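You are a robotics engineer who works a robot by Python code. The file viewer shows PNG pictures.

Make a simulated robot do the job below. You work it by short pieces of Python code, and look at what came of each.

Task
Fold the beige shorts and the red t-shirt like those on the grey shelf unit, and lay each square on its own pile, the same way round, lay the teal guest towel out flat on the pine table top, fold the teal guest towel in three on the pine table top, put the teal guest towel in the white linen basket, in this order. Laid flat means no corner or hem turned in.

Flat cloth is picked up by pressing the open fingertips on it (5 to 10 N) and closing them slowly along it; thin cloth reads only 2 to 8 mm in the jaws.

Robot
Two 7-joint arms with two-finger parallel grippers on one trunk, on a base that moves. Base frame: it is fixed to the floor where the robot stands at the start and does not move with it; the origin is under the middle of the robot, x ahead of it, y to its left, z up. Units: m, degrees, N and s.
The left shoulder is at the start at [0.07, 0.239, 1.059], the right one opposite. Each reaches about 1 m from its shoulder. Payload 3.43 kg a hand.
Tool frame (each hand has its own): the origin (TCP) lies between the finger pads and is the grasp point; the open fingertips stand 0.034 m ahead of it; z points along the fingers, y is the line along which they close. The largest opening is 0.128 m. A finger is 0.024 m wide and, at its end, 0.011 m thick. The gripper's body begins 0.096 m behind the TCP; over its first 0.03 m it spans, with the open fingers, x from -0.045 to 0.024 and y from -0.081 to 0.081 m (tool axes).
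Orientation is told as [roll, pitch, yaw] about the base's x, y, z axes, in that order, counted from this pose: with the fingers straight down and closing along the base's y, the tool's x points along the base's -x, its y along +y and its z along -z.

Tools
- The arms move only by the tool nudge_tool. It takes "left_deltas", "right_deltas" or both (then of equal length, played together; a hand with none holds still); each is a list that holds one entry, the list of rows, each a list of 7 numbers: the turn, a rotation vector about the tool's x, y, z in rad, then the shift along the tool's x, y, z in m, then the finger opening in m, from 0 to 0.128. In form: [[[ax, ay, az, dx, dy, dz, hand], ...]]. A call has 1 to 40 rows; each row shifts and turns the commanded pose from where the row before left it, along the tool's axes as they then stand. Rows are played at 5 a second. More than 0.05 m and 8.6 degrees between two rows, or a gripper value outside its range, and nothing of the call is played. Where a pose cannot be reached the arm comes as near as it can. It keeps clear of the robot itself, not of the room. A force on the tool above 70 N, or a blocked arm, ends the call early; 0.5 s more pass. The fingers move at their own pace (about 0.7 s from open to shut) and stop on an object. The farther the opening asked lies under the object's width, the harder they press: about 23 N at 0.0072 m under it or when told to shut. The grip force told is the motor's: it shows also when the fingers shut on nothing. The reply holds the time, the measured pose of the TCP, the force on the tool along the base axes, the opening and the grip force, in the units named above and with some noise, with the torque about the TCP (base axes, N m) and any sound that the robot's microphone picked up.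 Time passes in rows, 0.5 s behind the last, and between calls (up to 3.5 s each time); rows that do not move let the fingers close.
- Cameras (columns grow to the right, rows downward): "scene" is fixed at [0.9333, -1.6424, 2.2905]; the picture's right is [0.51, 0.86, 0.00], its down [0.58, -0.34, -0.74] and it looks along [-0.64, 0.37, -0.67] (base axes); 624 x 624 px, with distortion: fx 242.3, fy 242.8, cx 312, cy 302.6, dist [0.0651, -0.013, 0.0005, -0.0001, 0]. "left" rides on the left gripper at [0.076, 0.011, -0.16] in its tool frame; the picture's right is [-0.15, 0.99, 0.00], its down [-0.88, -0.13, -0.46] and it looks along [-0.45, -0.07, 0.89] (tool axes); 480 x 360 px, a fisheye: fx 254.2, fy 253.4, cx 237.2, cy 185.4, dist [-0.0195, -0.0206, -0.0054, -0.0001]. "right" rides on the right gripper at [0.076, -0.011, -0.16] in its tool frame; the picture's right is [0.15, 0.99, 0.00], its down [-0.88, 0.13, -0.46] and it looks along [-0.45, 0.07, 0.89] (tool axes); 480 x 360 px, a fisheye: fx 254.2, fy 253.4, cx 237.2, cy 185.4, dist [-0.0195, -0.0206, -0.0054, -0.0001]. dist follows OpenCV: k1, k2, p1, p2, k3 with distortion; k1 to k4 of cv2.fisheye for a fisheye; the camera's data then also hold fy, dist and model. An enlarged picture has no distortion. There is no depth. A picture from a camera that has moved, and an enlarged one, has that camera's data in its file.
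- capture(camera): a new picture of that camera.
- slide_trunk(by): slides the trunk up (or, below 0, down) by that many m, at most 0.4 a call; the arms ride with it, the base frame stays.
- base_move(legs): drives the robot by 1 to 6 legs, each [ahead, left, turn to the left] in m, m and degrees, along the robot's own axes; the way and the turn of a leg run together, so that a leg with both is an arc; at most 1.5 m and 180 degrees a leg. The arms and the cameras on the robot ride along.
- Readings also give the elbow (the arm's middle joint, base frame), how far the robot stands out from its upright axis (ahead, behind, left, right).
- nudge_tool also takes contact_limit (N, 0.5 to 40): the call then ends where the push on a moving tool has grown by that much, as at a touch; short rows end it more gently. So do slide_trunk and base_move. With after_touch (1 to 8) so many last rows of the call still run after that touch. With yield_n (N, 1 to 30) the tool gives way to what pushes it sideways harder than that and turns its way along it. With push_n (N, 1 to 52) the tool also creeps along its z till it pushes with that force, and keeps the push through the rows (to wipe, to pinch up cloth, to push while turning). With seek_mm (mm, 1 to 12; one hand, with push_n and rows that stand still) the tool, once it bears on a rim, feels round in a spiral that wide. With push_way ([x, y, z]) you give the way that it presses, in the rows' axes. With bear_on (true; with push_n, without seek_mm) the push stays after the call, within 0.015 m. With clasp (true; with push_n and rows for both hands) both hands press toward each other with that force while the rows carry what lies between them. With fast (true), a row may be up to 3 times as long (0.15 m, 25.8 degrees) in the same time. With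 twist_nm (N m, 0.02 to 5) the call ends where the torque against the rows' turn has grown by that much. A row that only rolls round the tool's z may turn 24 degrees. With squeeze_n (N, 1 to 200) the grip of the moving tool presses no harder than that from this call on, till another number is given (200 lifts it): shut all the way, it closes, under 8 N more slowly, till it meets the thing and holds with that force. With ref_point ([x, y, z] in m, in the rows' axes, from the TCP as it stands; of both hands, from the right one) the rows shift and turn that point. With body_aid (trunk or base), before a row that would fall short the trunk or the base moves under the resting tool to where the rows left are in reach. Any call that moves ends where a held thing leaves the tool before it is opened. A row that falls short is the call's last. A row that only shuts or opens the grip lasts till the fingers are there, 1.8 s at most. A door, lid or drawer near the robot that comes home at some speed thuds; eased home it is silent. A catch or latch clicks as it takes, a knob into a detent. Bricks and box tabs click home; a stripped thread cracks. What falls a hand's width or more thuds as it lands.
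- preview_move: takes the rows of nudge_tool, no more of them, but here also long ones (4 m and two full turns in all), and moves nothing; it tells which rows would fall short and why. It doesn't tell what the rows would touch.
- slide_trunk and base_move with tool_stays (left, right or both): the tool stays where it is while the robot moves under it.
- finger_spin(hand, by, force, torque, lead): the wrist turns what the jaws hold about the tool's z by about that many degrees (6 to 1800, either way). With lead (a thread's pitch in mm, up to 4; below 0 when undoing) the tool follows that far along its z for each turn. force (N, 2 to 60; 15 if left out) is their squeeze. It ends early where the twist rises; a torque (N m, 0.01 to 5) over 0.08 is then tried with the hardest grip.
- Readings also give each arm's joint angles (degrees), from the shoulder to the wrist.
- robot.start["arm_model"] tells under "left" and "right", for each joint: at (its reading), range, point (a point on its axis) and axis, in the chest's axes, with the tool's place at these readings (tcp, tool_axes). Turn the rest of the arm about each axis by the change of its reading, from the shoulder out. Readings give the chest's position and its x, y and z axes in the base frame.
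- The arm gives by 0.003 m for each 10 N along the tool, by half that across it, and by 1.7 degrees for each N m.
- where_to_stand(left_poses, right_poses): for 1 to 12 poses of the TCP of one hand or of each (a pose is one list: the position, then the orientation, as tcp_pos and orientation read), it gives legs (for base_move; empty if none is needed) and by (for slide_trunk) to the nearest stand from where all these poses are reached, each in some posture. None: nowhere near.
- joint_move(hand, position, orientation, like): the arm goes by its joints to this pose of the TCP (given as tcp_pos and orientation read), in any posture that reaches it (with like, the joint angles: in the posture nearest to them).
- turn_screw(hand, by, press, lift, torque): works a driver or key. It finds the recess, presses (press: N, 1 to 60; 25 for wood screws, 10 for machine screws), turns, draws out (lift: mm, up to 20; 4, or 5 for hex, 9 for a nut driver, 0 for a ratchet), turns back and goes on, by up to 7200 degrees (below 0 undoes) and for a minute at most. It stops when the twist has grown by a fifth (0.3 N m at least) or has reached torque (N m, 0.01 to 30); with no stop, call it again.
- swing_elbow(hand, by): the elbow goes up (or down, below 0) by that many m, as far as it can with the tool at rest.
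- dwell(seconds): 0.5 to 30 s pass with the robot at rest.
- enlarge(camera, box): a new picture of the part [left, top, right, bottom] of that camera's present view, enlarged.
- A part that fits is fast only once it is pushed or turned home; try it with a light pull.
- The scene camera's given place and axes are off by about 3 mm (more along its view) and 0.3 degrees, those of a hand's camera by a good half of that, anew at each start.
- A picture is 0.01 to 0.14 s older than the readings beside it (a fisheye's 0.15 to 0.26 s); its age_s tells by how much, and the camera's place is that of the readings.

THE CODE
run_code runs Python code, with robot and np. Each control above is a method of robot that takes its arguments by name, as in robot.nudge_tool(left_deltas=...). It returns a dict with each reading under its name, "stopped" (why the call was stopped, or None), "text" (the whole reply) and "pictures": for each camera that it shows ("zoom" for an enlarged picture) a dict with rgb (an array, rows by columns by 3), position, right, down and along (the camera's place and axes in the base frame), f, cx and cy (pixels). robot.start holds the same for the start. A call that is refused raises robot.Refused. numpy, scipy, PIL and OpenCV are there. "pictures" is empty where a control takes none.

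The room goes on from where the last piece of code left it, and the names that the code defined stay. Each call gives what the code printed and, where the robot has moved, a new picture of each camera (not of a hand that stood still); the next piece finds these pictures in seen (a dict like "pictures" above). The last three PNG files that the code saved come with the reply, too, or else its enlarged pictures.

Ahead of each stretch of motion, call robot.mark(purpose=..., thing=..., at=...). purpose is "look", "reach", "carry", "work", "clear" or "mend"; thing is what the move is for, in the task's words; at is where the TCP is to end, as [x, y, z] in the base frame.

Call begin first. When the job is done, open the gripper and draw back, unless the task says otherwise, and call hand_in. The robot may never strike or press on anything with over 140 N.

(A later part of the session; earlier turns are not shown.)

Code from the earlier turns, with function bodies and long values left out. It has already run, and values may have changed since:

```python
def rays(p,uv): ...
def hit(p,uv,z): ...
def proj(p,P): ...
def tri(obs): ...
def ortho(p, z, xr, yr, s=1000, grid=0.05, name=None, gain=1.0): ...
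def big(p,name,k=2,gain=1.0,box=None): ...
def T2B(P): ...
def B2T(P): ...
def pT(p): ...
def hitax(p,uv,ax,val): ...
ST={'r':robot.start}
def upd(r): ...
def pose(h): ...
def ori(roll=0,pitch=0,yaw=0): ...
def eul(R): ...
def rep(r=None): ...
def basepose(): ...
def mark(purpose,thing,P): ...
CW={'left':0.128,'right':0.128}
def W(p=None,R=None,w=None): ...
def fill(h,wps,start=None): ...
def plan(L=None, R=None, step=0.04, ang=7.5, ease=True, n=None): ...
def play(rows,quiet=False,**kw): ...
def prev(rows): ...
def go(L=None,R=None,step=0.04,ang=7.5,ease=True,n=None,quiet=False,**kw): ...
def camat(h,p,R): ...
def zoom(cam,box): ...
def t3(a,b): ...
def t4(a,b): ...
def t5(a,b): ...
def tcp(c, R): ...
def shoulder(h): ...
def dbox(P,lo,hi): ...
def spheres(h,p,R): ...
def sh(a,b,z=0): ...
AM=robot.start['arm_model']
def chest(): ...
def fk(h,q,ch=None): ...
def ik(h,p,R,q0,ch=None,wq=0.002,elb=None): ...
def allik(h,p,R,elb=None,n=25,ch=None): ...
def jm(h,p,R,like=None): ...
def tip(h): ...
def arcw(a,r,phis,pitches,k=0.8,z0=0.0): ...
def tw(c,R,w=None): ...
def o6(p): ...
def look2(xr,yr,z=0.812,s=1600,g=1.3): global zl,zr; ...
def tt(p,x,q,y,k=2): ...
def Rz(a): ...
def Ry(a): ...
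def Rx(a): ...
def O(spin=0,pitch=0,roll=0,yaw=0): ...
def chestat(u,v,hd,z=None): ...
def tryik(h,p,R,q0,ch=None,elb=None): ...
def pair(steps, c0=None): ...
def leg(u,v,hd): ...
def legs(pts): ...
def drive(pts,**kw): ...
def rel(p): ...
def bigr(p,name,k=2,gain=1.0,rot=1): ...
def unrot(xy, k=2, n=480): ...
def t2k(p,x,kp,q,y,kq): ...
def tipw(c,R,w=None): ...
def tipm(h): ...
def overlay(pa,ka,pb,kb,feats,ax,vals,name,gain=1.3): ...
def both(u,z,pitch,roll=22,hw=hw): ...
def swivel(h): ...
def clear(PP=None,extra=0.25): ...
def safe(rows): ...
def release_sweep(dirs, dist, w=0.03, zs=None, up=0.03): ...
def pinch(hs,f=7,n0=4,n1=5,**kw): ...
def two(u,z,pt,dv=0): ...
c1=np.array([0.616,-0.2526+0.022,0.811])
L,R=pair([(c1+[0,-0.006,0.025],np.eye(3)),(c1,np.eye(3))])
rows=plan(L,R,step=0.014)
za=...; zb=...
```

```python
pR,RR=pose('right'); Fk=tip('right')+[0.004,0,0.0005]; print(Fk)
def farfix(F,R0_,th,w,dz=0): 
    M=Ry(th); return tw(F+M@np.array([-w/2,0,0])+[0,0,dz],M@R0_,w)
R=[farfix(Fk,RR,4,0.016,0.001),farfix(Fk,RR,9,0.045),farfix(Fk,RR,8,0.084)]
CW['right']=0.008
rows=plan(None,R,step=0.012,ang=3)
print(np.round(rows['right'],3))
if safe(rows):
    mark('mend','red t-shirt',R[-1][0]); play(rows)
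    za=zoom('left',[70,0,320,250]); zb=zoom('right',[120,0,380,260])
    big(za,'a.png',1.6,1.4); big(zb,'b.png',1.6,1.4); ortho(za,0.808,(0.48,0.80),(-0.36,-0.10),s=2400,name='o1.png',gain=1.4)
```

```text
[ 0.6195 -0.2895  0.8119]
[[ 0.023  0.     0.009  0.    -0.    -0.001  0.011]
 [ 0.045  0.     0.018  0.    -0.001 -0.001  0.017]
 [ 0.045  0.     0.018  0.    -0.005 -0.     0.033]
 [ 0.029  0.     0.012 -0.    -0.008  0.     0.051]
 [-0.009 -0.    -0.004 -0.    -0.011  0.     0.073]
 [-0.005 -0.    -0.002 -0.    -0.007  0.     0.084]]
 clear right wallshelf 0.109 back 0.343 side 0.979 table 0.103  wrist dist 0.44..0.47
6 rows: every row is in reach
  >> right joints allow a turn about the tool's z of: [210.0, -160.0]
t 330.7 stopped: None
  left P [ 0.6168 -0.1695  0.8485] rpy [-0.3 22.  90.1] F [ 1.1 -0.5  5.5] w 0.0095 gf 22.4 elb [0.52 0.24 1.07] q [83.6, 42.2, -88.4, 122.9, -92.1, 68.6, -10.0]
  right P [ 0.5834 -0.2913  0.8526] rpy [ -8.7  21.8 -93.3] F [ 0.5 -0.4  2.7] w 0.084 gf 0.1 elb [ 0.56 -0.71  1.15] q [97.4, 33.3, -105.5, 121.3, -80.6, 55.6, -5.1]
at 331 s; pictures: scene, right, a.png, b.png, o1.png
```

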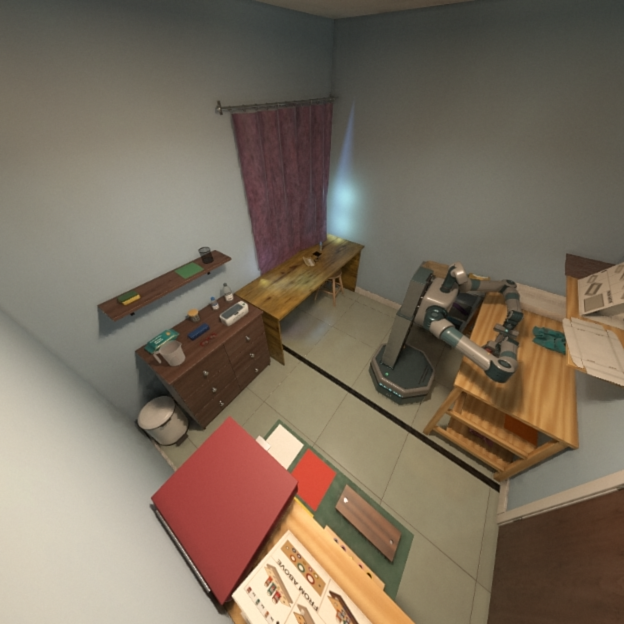

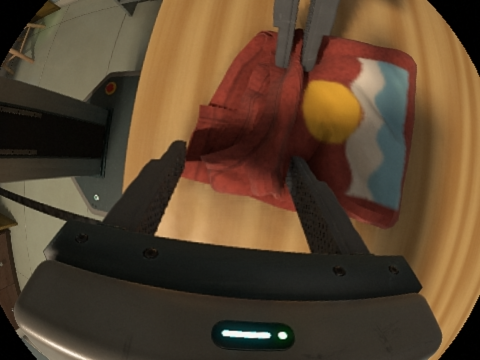

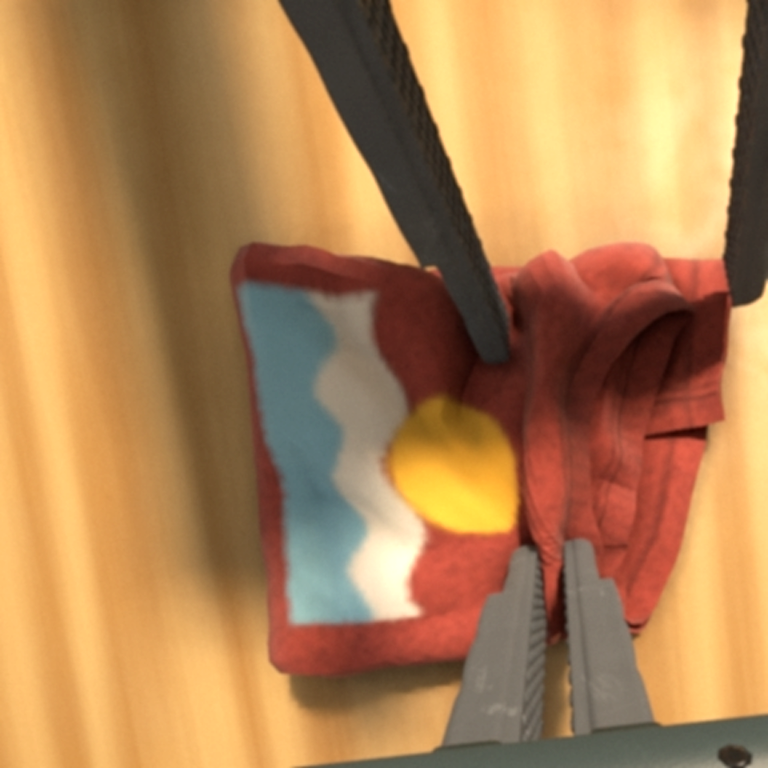

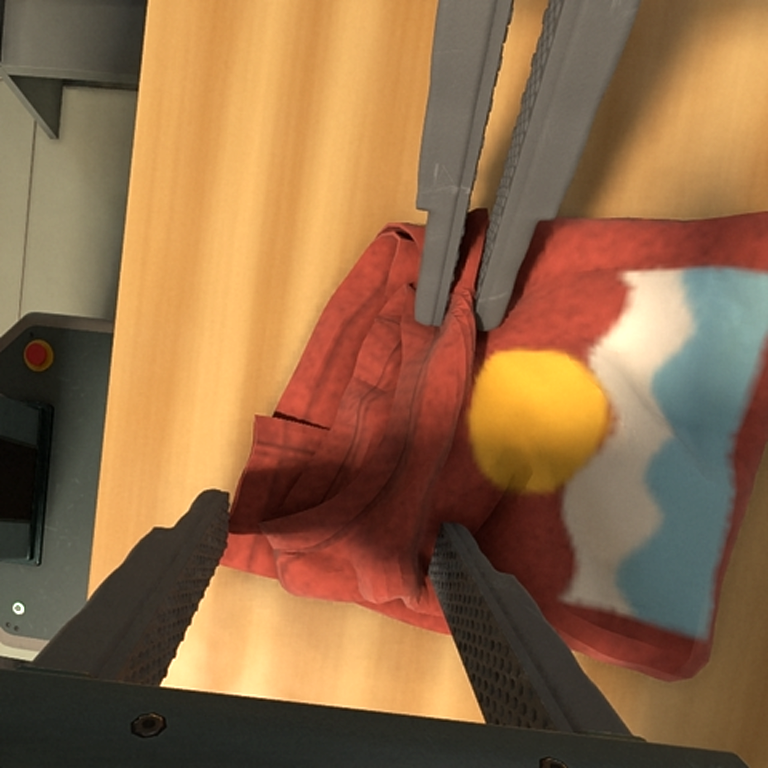

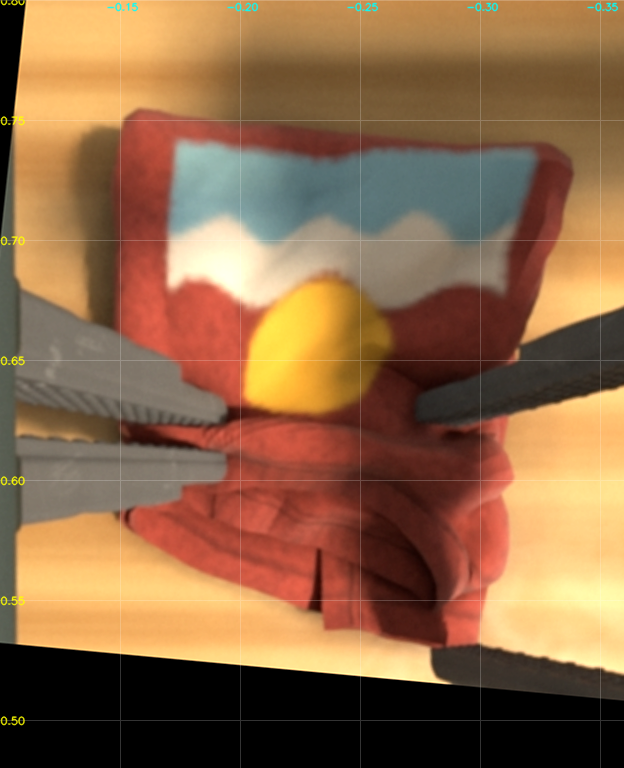

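```python
Fk2=Fk+[0,0,-0.0015]
rows=plan(None,[farfix(Fk2,RR,-3.5,0.084)],step=0.012,ang=4)
if safe(rows):
    play(rows)
    r2=plan(None,[farfix(Fk2,RR,-5.5,0.055),farfix(Fk2,RR,-7.5,0.032),farfix(Fk2,RR,-7.5,0.016)],step=0.0055,ang=3,ease=False)
    rr=[[0,0,0,0,0,0,0.084]]*4+r2['right']+[[0,0,0,0,0,0,0.0]]*3
    print(np.round(rr,3))
    way=pose('right')[1].T@np.array([0,0,-1.])
    play({'right':rr},push_n=9,push_way=[float(x) for x in way])
    za=zoom('left',[70,0,320,250]); zb=zoom('right',[140,0,400,260])
    big(za,'a.png',1.6,1.4); big(zb,'b.png',1.6,1.4); print(tip('right'))
```

```text
clear right wallshelf 0.126 back 0.368 side 0.979 table 0.103  wrist dist 0.40..0.44
4 rows: every row is in reach
  >> right joints allow a turn about the tool's z of: [170.0, -180.0]
t 331.9 stopped: None
  left P [ 0.6169 -0.1694  0.8486] rpy [-0.3 22.  90.1] F [ 1.2 -0.4  5.6] w 0.0095 gf 22.4 elb [0.52 0.24 1.07] q [83.6, 42.2, -88.4, 122.9, -92.2, 68.6, -10.0]
  right P [ 0.5756 -0.2911  0.844 ] rpy [  3.   22.  -88.9] F [ 0.  -0.4  2.9] w 0.084 gf 0.0 elb [ 0.56 -0.71  1.15] q [98.5, 33.2, -108.4, 129.7, -99.5, 53.4, 8.2]
[[ 0.     0.     0.     0.     0.     0.     0.084]
 [ 0.     0.     0.     0.     0.     0.     0.084]
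 [ 0.     0.     0.     0.     0.     0.     0.084]
 [ 0.     0.     0.     0.     0.     0.     0.084]
 [-0.014 -0.    -0.007 -0.     0.005  0.     0.073]
 [-0.014 -0.    -0.007 -0.     0.005  0.     0.061]
 [-0.015 -0.    -0.007 -0.     0.005  0.     0.049]
 [-0.017 -0.    -0.007 -0.     0.005  0.     0.038]
 [-0.008 -0.    -0.003 -0.     0.005  0.     0.027]
 [ 0.     0.     0.     0.     0.005 -0.     0.016]
 [ 0.     0.     0.     0.     0.     0.     0.   ]
 [ 0.     0.     0.     0.     0.     0.     0.   ]
 [ 0.     0.     0.     0.     0.     0.     0.   ]]
  >> right joints allow a turn about the tool's z of: [170.0, -200.0]
t 335.4 stopped: None
  left P [ 0.6167 -0.1694  0.8487] rpy [-0.3 22.  90.1] F [ 1.2 -0.7  5.5] w 0.0095 gf 22.6 elb [0.52 0.24 1.07] q [83.5, 42.2, -88.4, 122.9, -92.2, 68.5, -10.1]
  right P [ 0.606  -0.2901  0.8421] rpy [  8.   22.1 -86.8] F [-1.5  1.4  9.3] w 0.0133 gf 22.1 elb [ 0.56 -0.71  1.15] q [97.8, 33.2, -108.1, 127.3, -103.7, 53.5, 6.7]
[ 0.6107 -0.2882  0.8064]
at 336 s; pictures: scene, right, a.png, b.png
```

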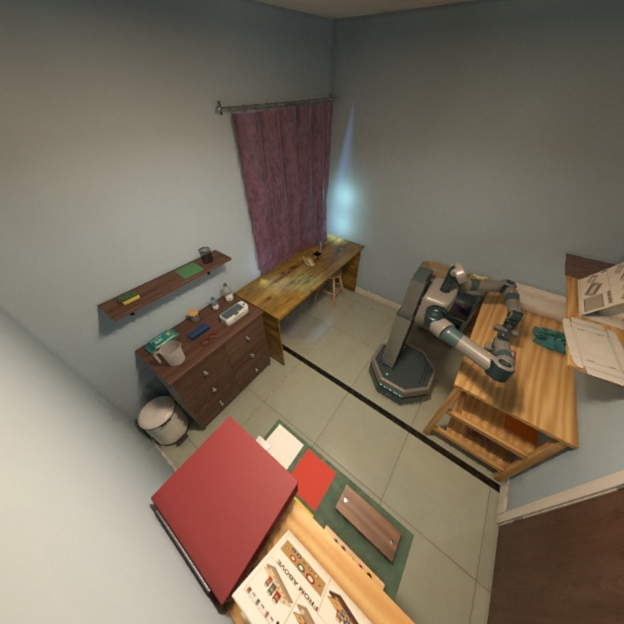

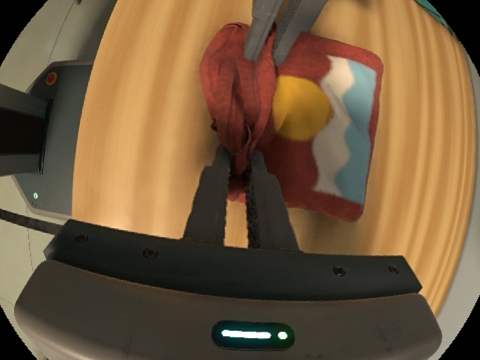

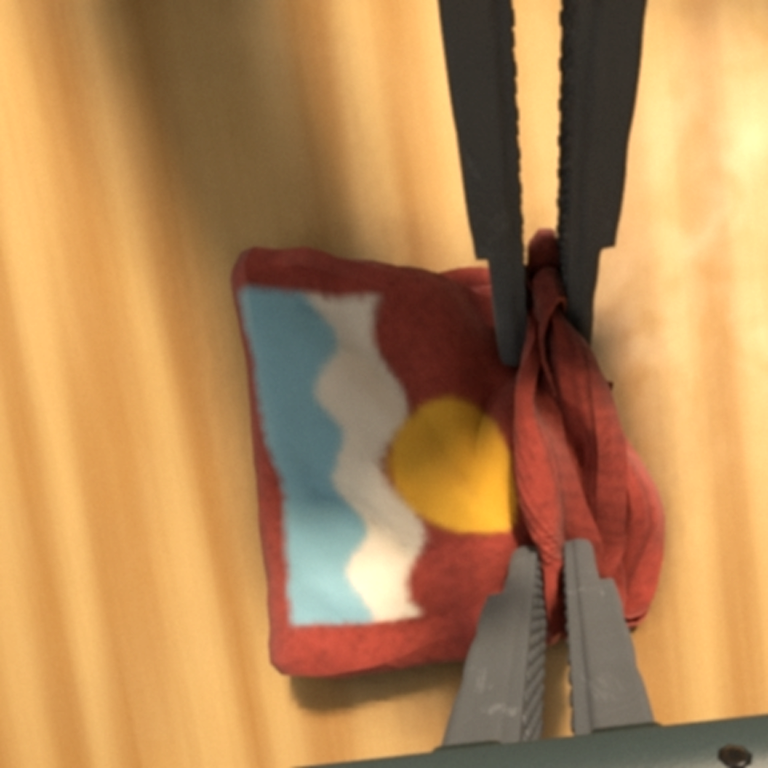

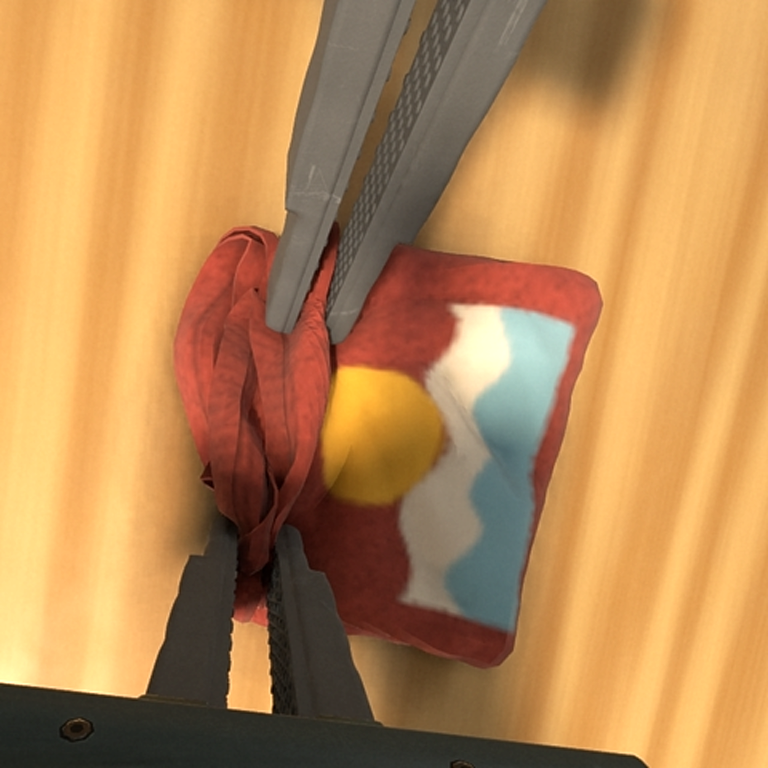

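```python
tl,tr=tip('left'),tip('right'); RL=pose('left')[1]; RRn=pose('right')[1]
RLk2=O(180,-22,0,-90); RRk2=Ry(-3)@O(-180,-22,0,90)
L=[tw(tl+[0,0,0.03],RL),tw([0.605,-0.170,0.92],RLk2),tw([0.575,-0.170,1.02],RLk2)]
R=[tw(tr+[0,0,0.033],RRn),tw([0.602,-0.291,0.92],RRk2),tw([0.572,-0.291,1.02],RRk2)]
rows=plan(L,R,step=0.022)
if safe(rows):
    mark('carry','red t-shirt',[0.573,-0.23,1.055]); play(rows)
    za=zoom('left',[100,0,350,250]); zb=zoom('right',[120,0,380,260])
    big(za,'a.png',1.6,1.4); big(zb,'b.png',1.6,1.4); z=zoom('scene',[465,310,545,390]); big(z,'c.png',1.2)
```

```text
clear left wallshelf 0.096 back 0.349 side 0.742 table 0.110  wrist dist 0.43..0.43
 clear right wallshelf 0.108 back 0.370 side 0.979 table 0.096  wrist dist 0.41..0.42
11 rows: every row is in reach
  >> left joints allow a turn about the tool's z of: [170.0, -220.0] | right joints allow a turn about the tool's z of: [230.0, -180.0]
t 341.1 stopped: None
  left P [ 0.575  -0.1686  1.0539] rpy [-0.2 21.8 90.2] F [ 1.9 -0.2  0.2] w 0.0093 gf 22.5 elb [0.52 0.24 1.19] q [103.5, 41.7, -76.9, 124.6, -67.8, 80.2, -3.7]
  right P [ 0.5718 -0.2916  1.0525] rpy [  3.   21.4 -88.9] F [-1.2  0.4  0.7] w 0.0129 gf 22.3 elb [ 0.52 -0.71  1.28] q [117.5, 34.7, -93.8, 124.7, -67.3, 65.7, -1.1]
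at 341 s; pictures: scene, right, left, a.png, b.png, c.png
```

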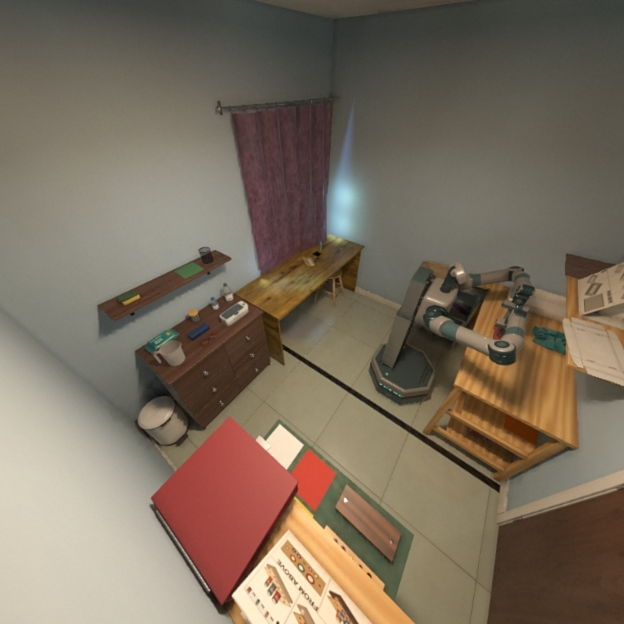

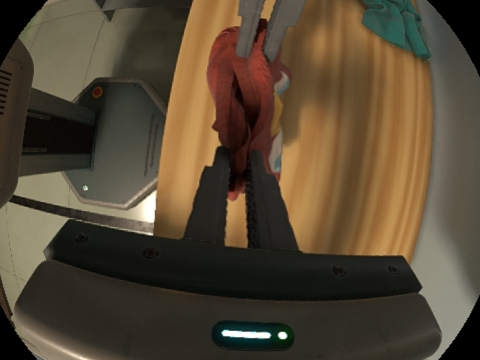

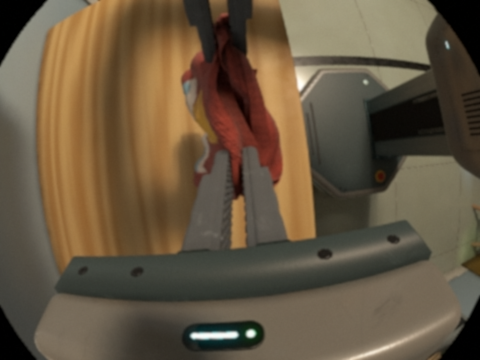

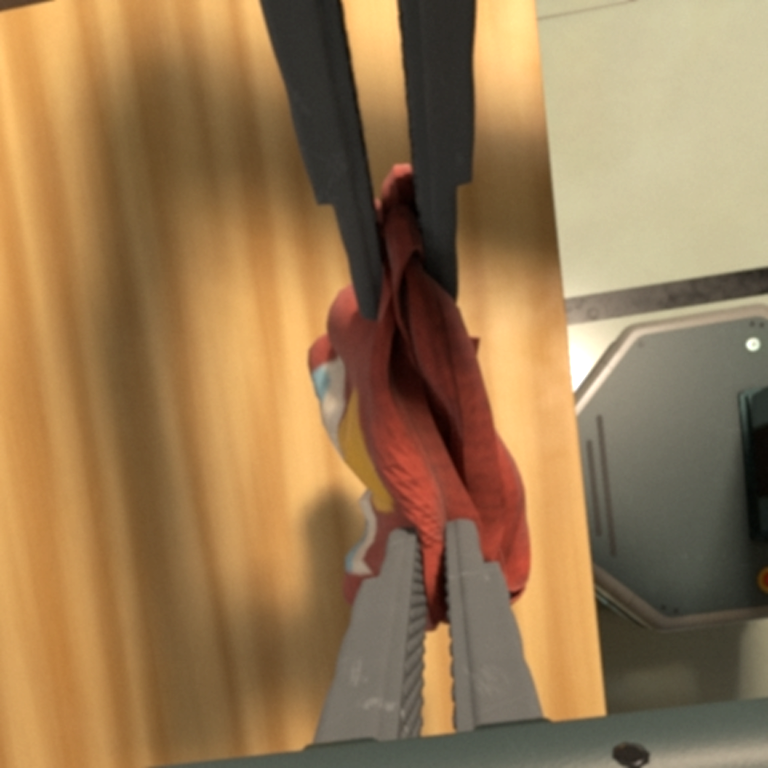

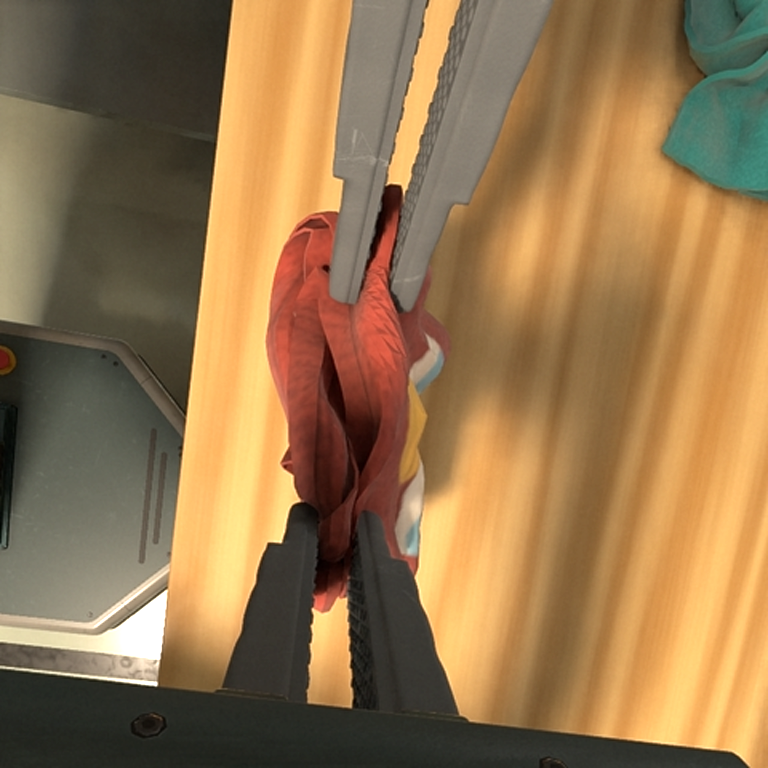

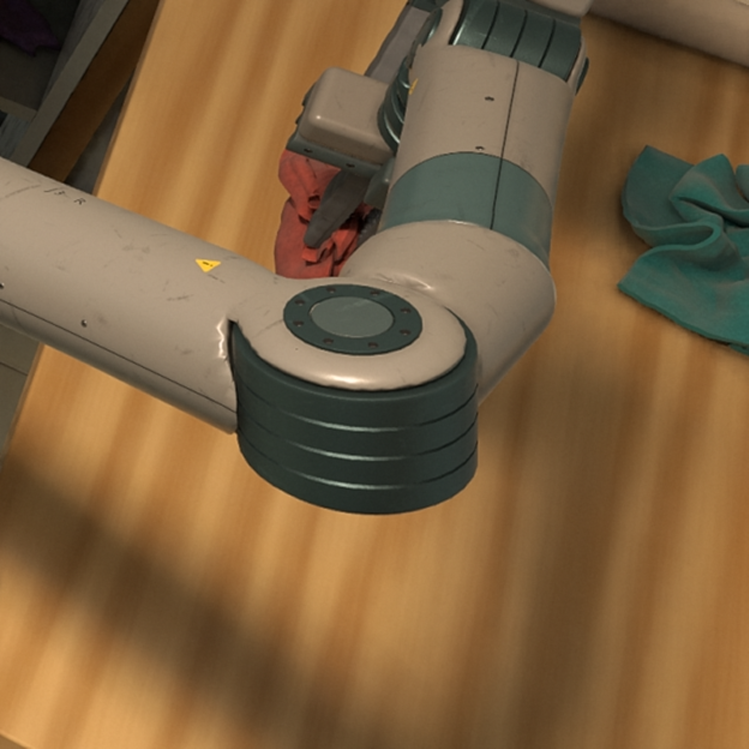

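```python
print(ST['r']['text'])
qL=np.array(ST['r']['left_joint angles']); qR=np.array(ST['r']['right_joint angles'])
print(AM['left']['range'],AM['right']['range'])
M=Rz(96)
for b in [(0.10,0.08,90),(0.10,0.08,75),(0.08,0.08,65),(0.13,0.05,96)]:
    print(b); ch=chestat(*b)
    for cz,cv in [(1.02,0.66),(0.87,0.58),(0.87,0.53)]:
        c=np.array([0.375,cv,cz])
        a=tryik('left',tcp(c+M@[0,0.06,0],M@RLk2),M@RLk2,qL,ch=ch); a=tryik('right',tcp(c+M@[0,-0.06,0],M@RRk2),M@RRk2,qR,ch=ch)
```

```text
time_s: 341.1
left_tcp_pos: [0.5952, 0.0695, 1.0539]
left_orientation: [-0.2, 21.8, 113.2]
left_contact_force: [1.8, 0.6, 0.2]
left_ft_torque: [-0.26, 0.24, -0.12]
left_width: 0.0093
left_finger_force: 22.5
left_joint angles: [103.5, 41.7, -76.9, 124.6, -67.8, 80.2, -3.7]
left_elbow: [0.38, 0.425, 1.194]
right_tcp_pos: [0.6403, -0.045, 1.0525]
right_orientation: [3.0, 21.4, -65.9]
right_contact_force: [-1.3, -0.1, 0.7]
right_ft_torque: [0.09, -0.16, -0.06]
right_width: 0.0129
right_finger_force: 22.3
right_joint angles: [117.5, 34.7, -93.8, 124.7, -67.3, 65.7, -1.1]
right_elbow: [0.758, -0.454, 1.277]
left joints allow a turn about the tool's z of: [170.0, -220.0]
right joints allow a turn about the tool's z of: [230.0, -180.0]
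trunk travel left (down, up): [-0.587, 0.353]
robot x, y, heading: [0.2143, -0.1899, 23.2]
stands out: [0.52, 0.3, 0.58, 0.52]
chest position: [0.214, -0.1908, 1.1071]
chest axes: [[0.919, 0.3943, -0.004], [-0.3944, 0.919, -0.0002], [0.0036, 0.0018, 1.0]]
[[-66.0, 170.0], [-23.0, 147.0], [-147.0, 147.0], [2.0, 144.0], [-164.0, 164.0], [-115.0, 115.0], [-172.0, 172.0]] [[-66.0, 170.0], [-23.0, 147.0], [-147.0, 147.0], [2.0, 144.0], [-164.0, 164.0], [-115.0, 115.0], [-172.0, 172.0]]
(0.1, 0.08, 90)
   left [104.  -1. -84.  78. -76.  76.  -3.] err 0.000 0.0 elb [-0.1   0.56  1.22]
   right [110.  59. -94.  94. -61.  89. -59.] err 0.000 0.0 elb [0.69 0.38 1.19]
   left [ 92.   1. -90.  98. -93.  68.  14.] err 0.000 0.0 elb [-0.11  0.58  1.13]
   right [ 103.   71. -104.  115.  -70.   72.  -56.] err 0.000 0.0 elb [0.73 0.32 1.14]
   left [ 92.   0. -89. 106. -96.  69.  23.] err 0.000 0.0 elb [-0.11  0.58  1.12]
   right [ 105.   76. -104.  123.  -72.   72.  -52.] err 0.000 0.0 elb [0.75 0.28 1.13]
(0.1, 0.08, 75)
   left [104.  18. -84.  93. -79.  77.   8.] err 0.000 0.0 elb [-0.11  0.62  1.21]
   right [105.  37. -90.  81. -60.  89. -65.] err 0.000 0.0 elb [0.66 0.36 1.2 ]
   left [ 91.  18. -88. 111. -98.  71.  25.] err 0.000 0.0 elb [-0.1   0.64  1.12]
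   right [ 98.  48. -99. 103. -68.  72. -60.] err 0.000 0.0 elb [0.72 0.3  1.14]
   left [  90.   16.  -87.  118. -101.   74.   34.] err 0.000 0.0 elb [-0.09  0.64  1.11]
   right [  99.   53. -100.  113.  -69.   70.  -56.] err 0.000 0.0 elb [0.74 0.27 1.15]
(0.08, 0.08, 65)
   left [104.  28. -85.  99. -80.  78.  14.] err 0.000 0.0 elb [-0.11  0.66  1.21]
   right [104.  22. -89.  67. -60.  92. -73.] err 0.000 0.0 elb [0.61 0.34 1.2 ]
   left [  90.   28.  -87.  117. -100.   74.   31.] err 0.000 0.0 elb [-0.09  0.67  1.11]
   right [ 95.  35. -96.  93. -67.  75. -67.] err 0.000 0.0 elb [0.68 0.28 1.14]
   left [  89.   25.  -86.  123. -103.   76.   40.] err 0.000 0.0 elb [-0.07  0.67  1.1 ]
   right [ 97.  40. -97. 103. -68.  73. -63.] err 0.000 0.0 elb [0.7  0.24 1.14]
(0.13, 0.05, 96)
   left [104.  -6. -83.  69. -74.  78. -13.] err 0.000 0.0 elb [-0.08  0.51  1.21]
   right [112.  63. -95.  95. -62.  89. -56.] err 0.000 0.0 elb [0.7  0.39 1.19]
   left [ 92.  -2. -90.  92. -89.  67.   5.] err 0.000 0.0 elb [-0.11  0.52  1.13]
   right [ 104.   74. -104.  115.  -71.   72.  -53.] err 0.000 0.0 elb [0.75 0.33 1.14]
   left [ 92.  -2. -90. 101. -93.  68.  14.] err 0.000 0.0 elb [-0.11  0.52  1.13]
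   right [ 106.   79. -105.  124.  -73.   72.  -49.] err 0.000 0.0 elb [0.76 0.29 1.13]
at 341 s; pictures: none, as the robot has not moved
```

```python
M=Rz(96)
for b in [(0.04,0.04,80),(0.04,0.08,80),(0.02,0.06,75),(0.06,0.03,75),(0.05,0.05,70),(0.04,0.04,90),(0.0,0.08,80)]:
    ch=chestat(*b); out=[]
    for cz,cv in [(1.0,0.66),(0.87,0.58),(0.87,0.52)]:
        c=np.array([0.375,cv,cz])
        ql,e1,a1,el=ik('left',tcp(c+M@[0,0.06,0],M@RLk2),M@RLk2,qL,ch=ch,wq=0.0005); qr,e2,a2,er=ik('right',tcp(c+M@[0,-0.06,0],M@RRk2),M@RRk2,qR,ch=ch,wq=0.0005)
        out.append((round(0.73-el[1]-0.07,3),round(float(dbox(er,(0.77,-0.545,1.185),(1.1,0.8,1.26)))-0.07,3),round(ql[1]),round(ql[3]),round(qr[3]),round(e1+e2,3)))
    print(b,out)
```

```text
(0.04, 0.04, 80) [(np.float64(0.102), 0.093, 3, 72, 72, np.float64(0.0)), (np.float64(0.089), 0.047, 5, 92, 95, np.float64(0.0)), (np.float64(0.09), 0.025, 4, 101, 106, np.float64(0.0))]
(0.04, 0.08, 80) [(np.float64(0.062), 0.067, 4, 80, 82, np.float64(0.0)), (np.float64(0.05), 0.031, 5, 98, 103, np.float64(0.0)), (np.float64(0.052), 0.015, 3, 106, 113, np.float64(0.0))]
(0.02, 0.06, 75) [(np.float64(0.064), 0.11, 7, 78, 69, np.float64(0.0)), (np.float64(0.052), 0.062, 8, 96, 93, np.float64(0.0)), (np.float64(0.055), 0.04, 7, 104, 104, np.float64(0.0))]
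(0.06, 0.03, 75) [(np.float64(0.087), 0.1, 12, 79, 65, np.float64(0.0)), (np.float64(0.076), 0.046, 14, 98, 90, np.float64(0.0)), (np.float64(0.077), 0.02, 13, 107, 102, np.float64(0.0))]
(0.05, 0.05, 70) [(np.float64(0.048), 0.111, 18, 87, 63, np.float64(0.0)), (np.float64(0.038), 0.055, 19, 104, 89, np.float64(0.0)), (np.float64(0.04), 0.028, 16, 112, 101, np.float64(0.0))]
(0.04, 0.04, 90) [(np.float64(0.15), 0.072, -12, 59, 82, np.float64(0.0)), (np.float64(0.133), 0.038, -7, 82, 102, np.float64(0.0)), (np.float64(0.133), 0.025, -7, 92, 113, np.float64(0.0))]
(0.0, 0.08, 80) [(np.float64(0.072), 0.1, -2, 73, 77, np.float64(0.0)), (np.float64(0.059), 0.063, -1, 91, 99, np.float64(0.0)), (np.float64(0.062), 0.047, -2, 99, 109, np.float64(0.0))]
at 341 s; pictures: none, as the robot has not moved
```

```python
mark('carry','red t-shirt',[0.10,0.49,1.055])
r=drive([(0.055,-0.14,35),(0.03,0.04,78)])
zl=pT(robot.capture(camera='left')['pictures']['left']); zr=pT(robot.capture(camera='right')['pictures']['right'])
big(zl,'a.png',2,1.4); big(zr,'b.png',2,1.4); z=zoom('scene',[400,240,520,340]); big(z,'c.png',1.4)
```

```text
t 345.4 stopped: None
  left P [0.0311 0.4991 1.0545] rpy [  0.   21.7 168.1] F [-0.   1.5  0.1] w 0.0088 gf 20.8 elb [-0.38  0.53  1.19] q [103.4, 41.6, -76.8, 124.4, -67.5, 80.4, -4.0]
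  right P [0.1508 0.4702 1.053 ] rpy [  3.   21.5 -11. ] F [-0.6 -0.1  1.3] w 0.0125 gf 20.9 elb [0.55 0.33 1.28] q [117.6, 34.7, -93.8, 124.8, -67.3, 65.6, -0.8]
base [ 0.028  0.038 78.2  ]
at 347 s; pictures: scene, right, left, a.png, b.png, c.png
```

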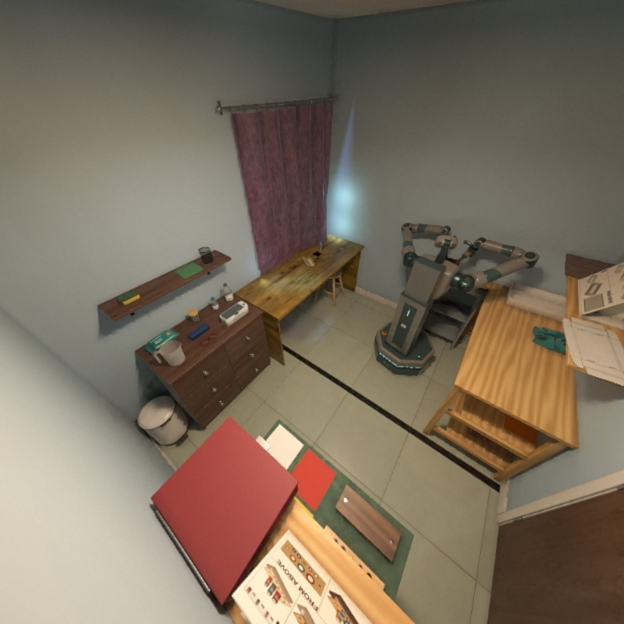

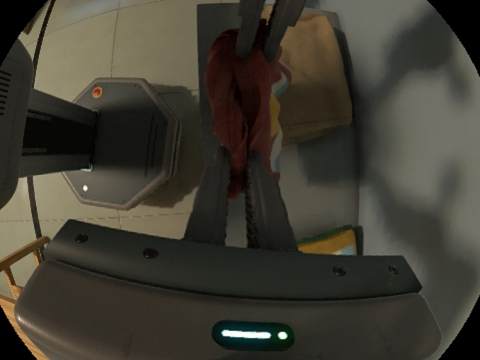

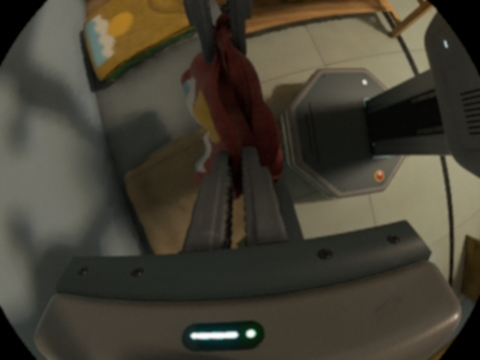

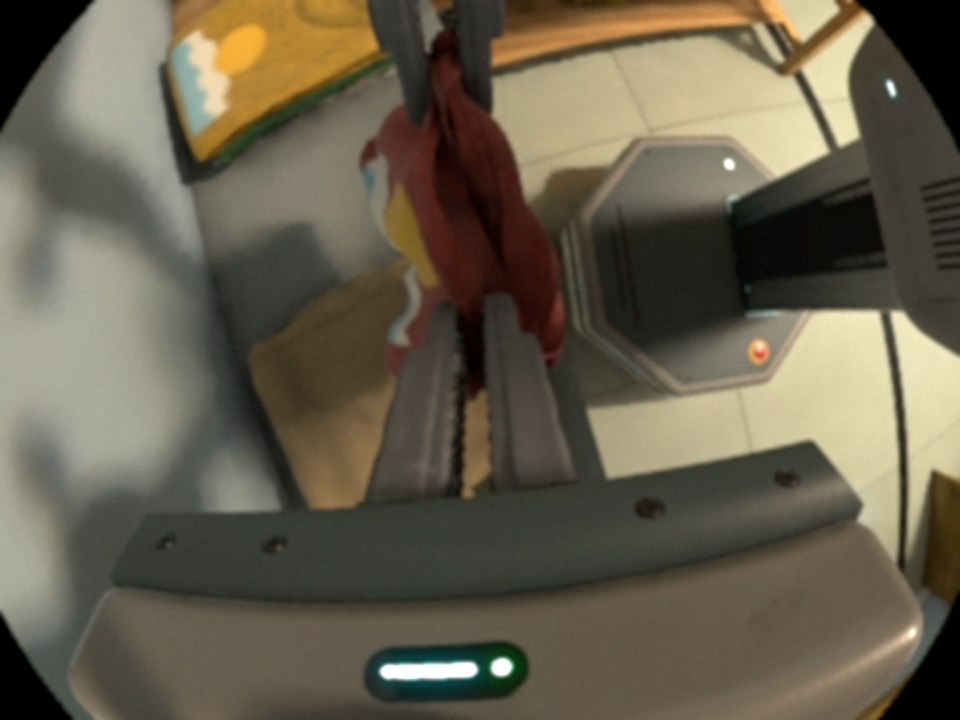

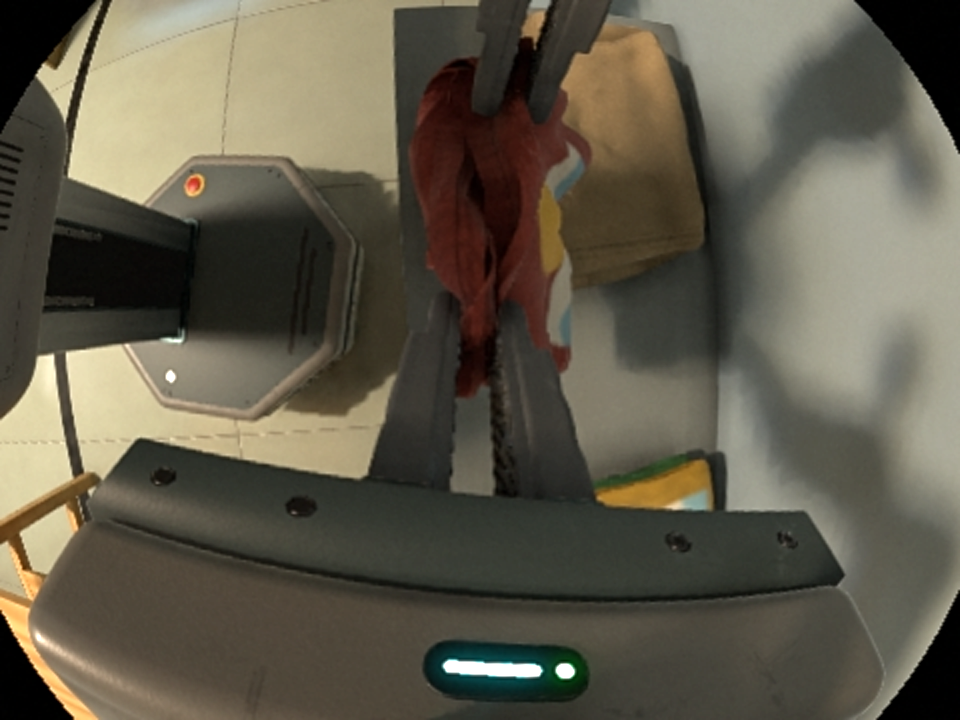

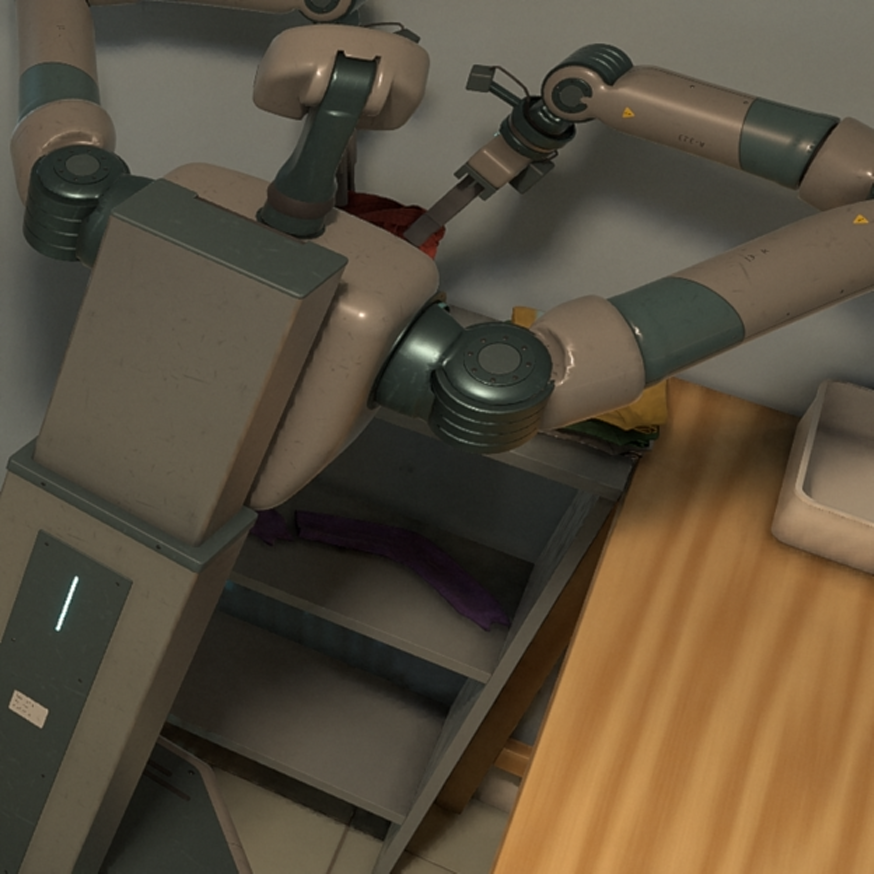

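```python
za0=zoom('left',[70,0,220,110]); zl0=zl; zr0=zr
M=Rz(18)
L,R=pair([(np.array([0.22,0.48,1.025]),Rz(9)),(np.array([0.375,0.485,1.025]),Rz(17.5))])
rows=plan(L,R,step=0.03)
if safe(rows):
    mark('carry','red t-shirt',[0.375,0.485,1.06]); play(rows)
    look2((0.20,0.55),(0.40,0.75),z=0.855,s=2000,g=1.5); big(zl,'a.png',2,1.4)
```

```text
clear left wallshelf 0.412 back 0.702 side 0.126 table 0.372  wrist dist 0.43..0.56
 clear right wallshelf 0.179 back 0.468 side 0.147 table 0.320  wrist dist 0.42..0.53
11 rows: every row is in reach
  >> left joints allow a turn about the tool's z of: [190.0, -210.0] | right joints allow a turn about the tool's z of: [250.0, -110.0]
t 351.1 stopped: None
  left P [0.3132 0.4805 1.0615] rpy [  -0.3   21.7 -174.7] F [ 0.3  1.4 -0.1] w 0.0087 gf 20.4 elb [-0.1   0.55  1.25] q [108.7, 3.1, -83.6, 98.7, -80.1, 74.5, 25.4]
  right P [0.4364 0.4895 1.0602] rpy [ 3.  21.6  6.3] F [-1.  -1.1  1. ] w 0.0124 gf 20.8 elb [0.67 0.19 1.19] q [111.1, 61.5, -90.7, 104.7, -58.0, 91.5, -60.0]
at 352 s; pictures: scene, right, left, o1.png, o2.png, a.png
```

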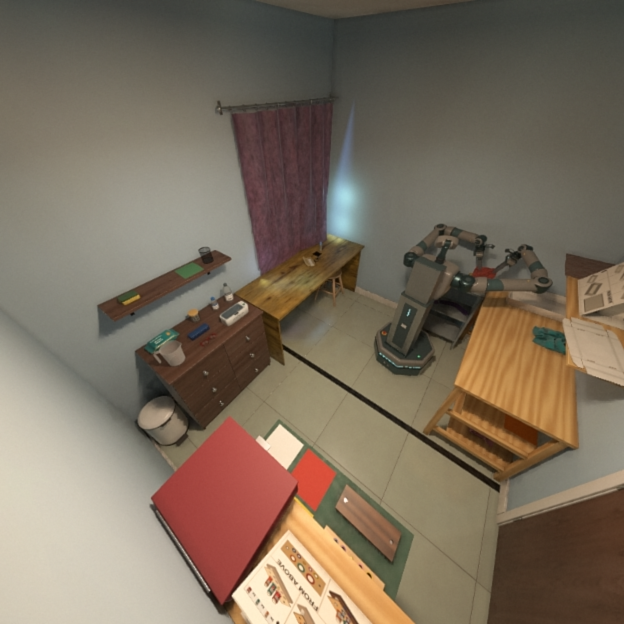

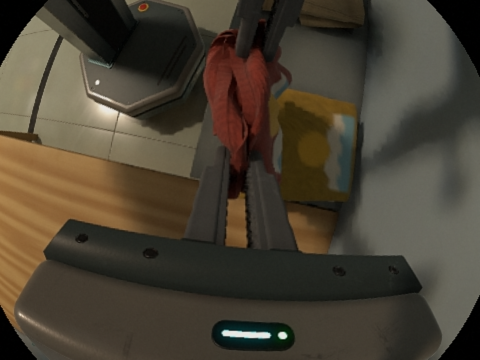

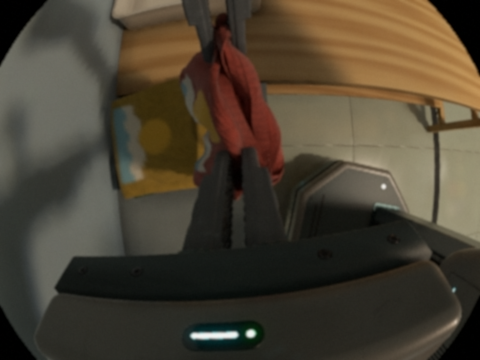

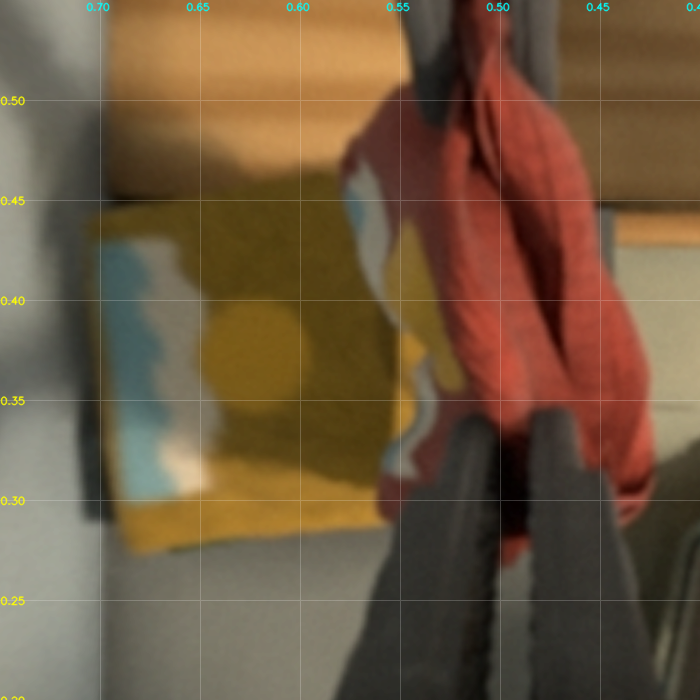

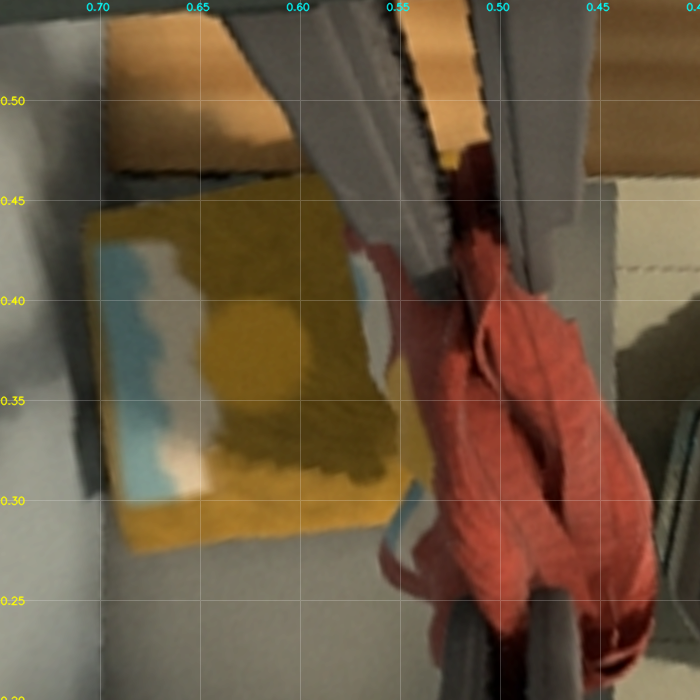

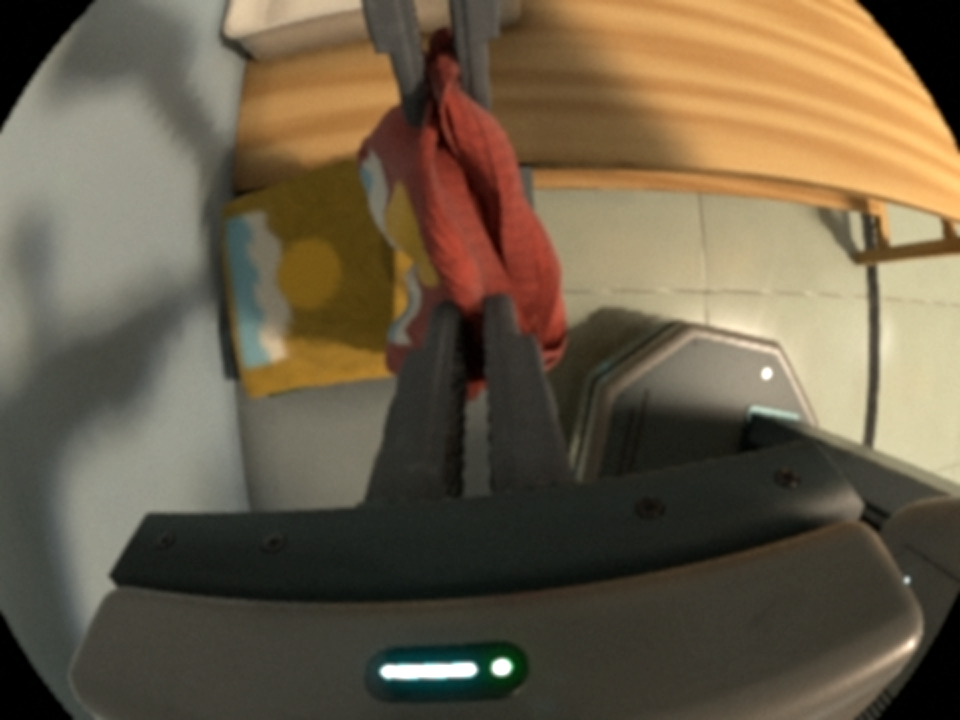

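```python
HD=98; B0=np.array([0.360,0.695,0.0]); Mh=Rz(HD)
def two(s,z,pit,lat=0.0,w=None,hw=0.0605):
    c=B0+Mh@np.array([s,lat,z])
    return tw(c+Mh@np.array([0.0015,hw,0]),Mh@Ry(-pit)@RLk2,w),tw(c+Mh@np.array([-0.0015,-hw,0]),Mh@Ry(-pit)@RRk2,w)
def seq(*a):
    o=[two(*x) for x in a]; return [x[0] for x in o],[x[1] for x in o]
L,R=seq((-0.13,1.02,13),(-0.065,0.995,24))
rows=plan(L,R,step=0.025)
if safe(rows):
    mark('carry','red t-shirt',B0+Mh@np.array([-0.115,0,0.90])); play(rows)
    za=zoom('left',[60,0,310,250]); zb=zoom('right',[170,0,420,250])
    big(za,'a.png',1.6,2); big(zb,'b.png',1.6,2)
```

```text
clear left wallshelf 0.403 back 0.693 side 0.080 table 0.314  wrist dist 0.55..0.57
 clear right wallshelf 0.164 back 0.454 side 0.059 table 0.253  wrist dist 0.53..0.56
7 rows: every row is in reach
  >> left joints allow a turn about the tool's z of: [190.0, -170.0] | right joints allow a turn about the tool's z of: [270.0, -100.0]
t 354.5 stopped: None
  left P [0.3095 0.6086 1.0271] rpy [-25.   19.9 178.9] F [ 0.9  1.3 -0.8] w 0.0084 gf 19.7 elb [-0.1   0.54  1.25] q [110.4, 3.0, -95.4, 95.2, -100.1, 72.0, 21.7]
  right P [0.4322 0.6217 1.0272] rpy [28.7 19.6 18.8] F [ 0.5 -0.   1.2] w 0.0122 gf 20.4 elb [0.66 0.23 1.16] q [102.0, 58.0, -88.7, 98.0, -69.5, 68.4, -76.1]
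at 355 s; pictures: scene, right, left, a.png, b.png
```

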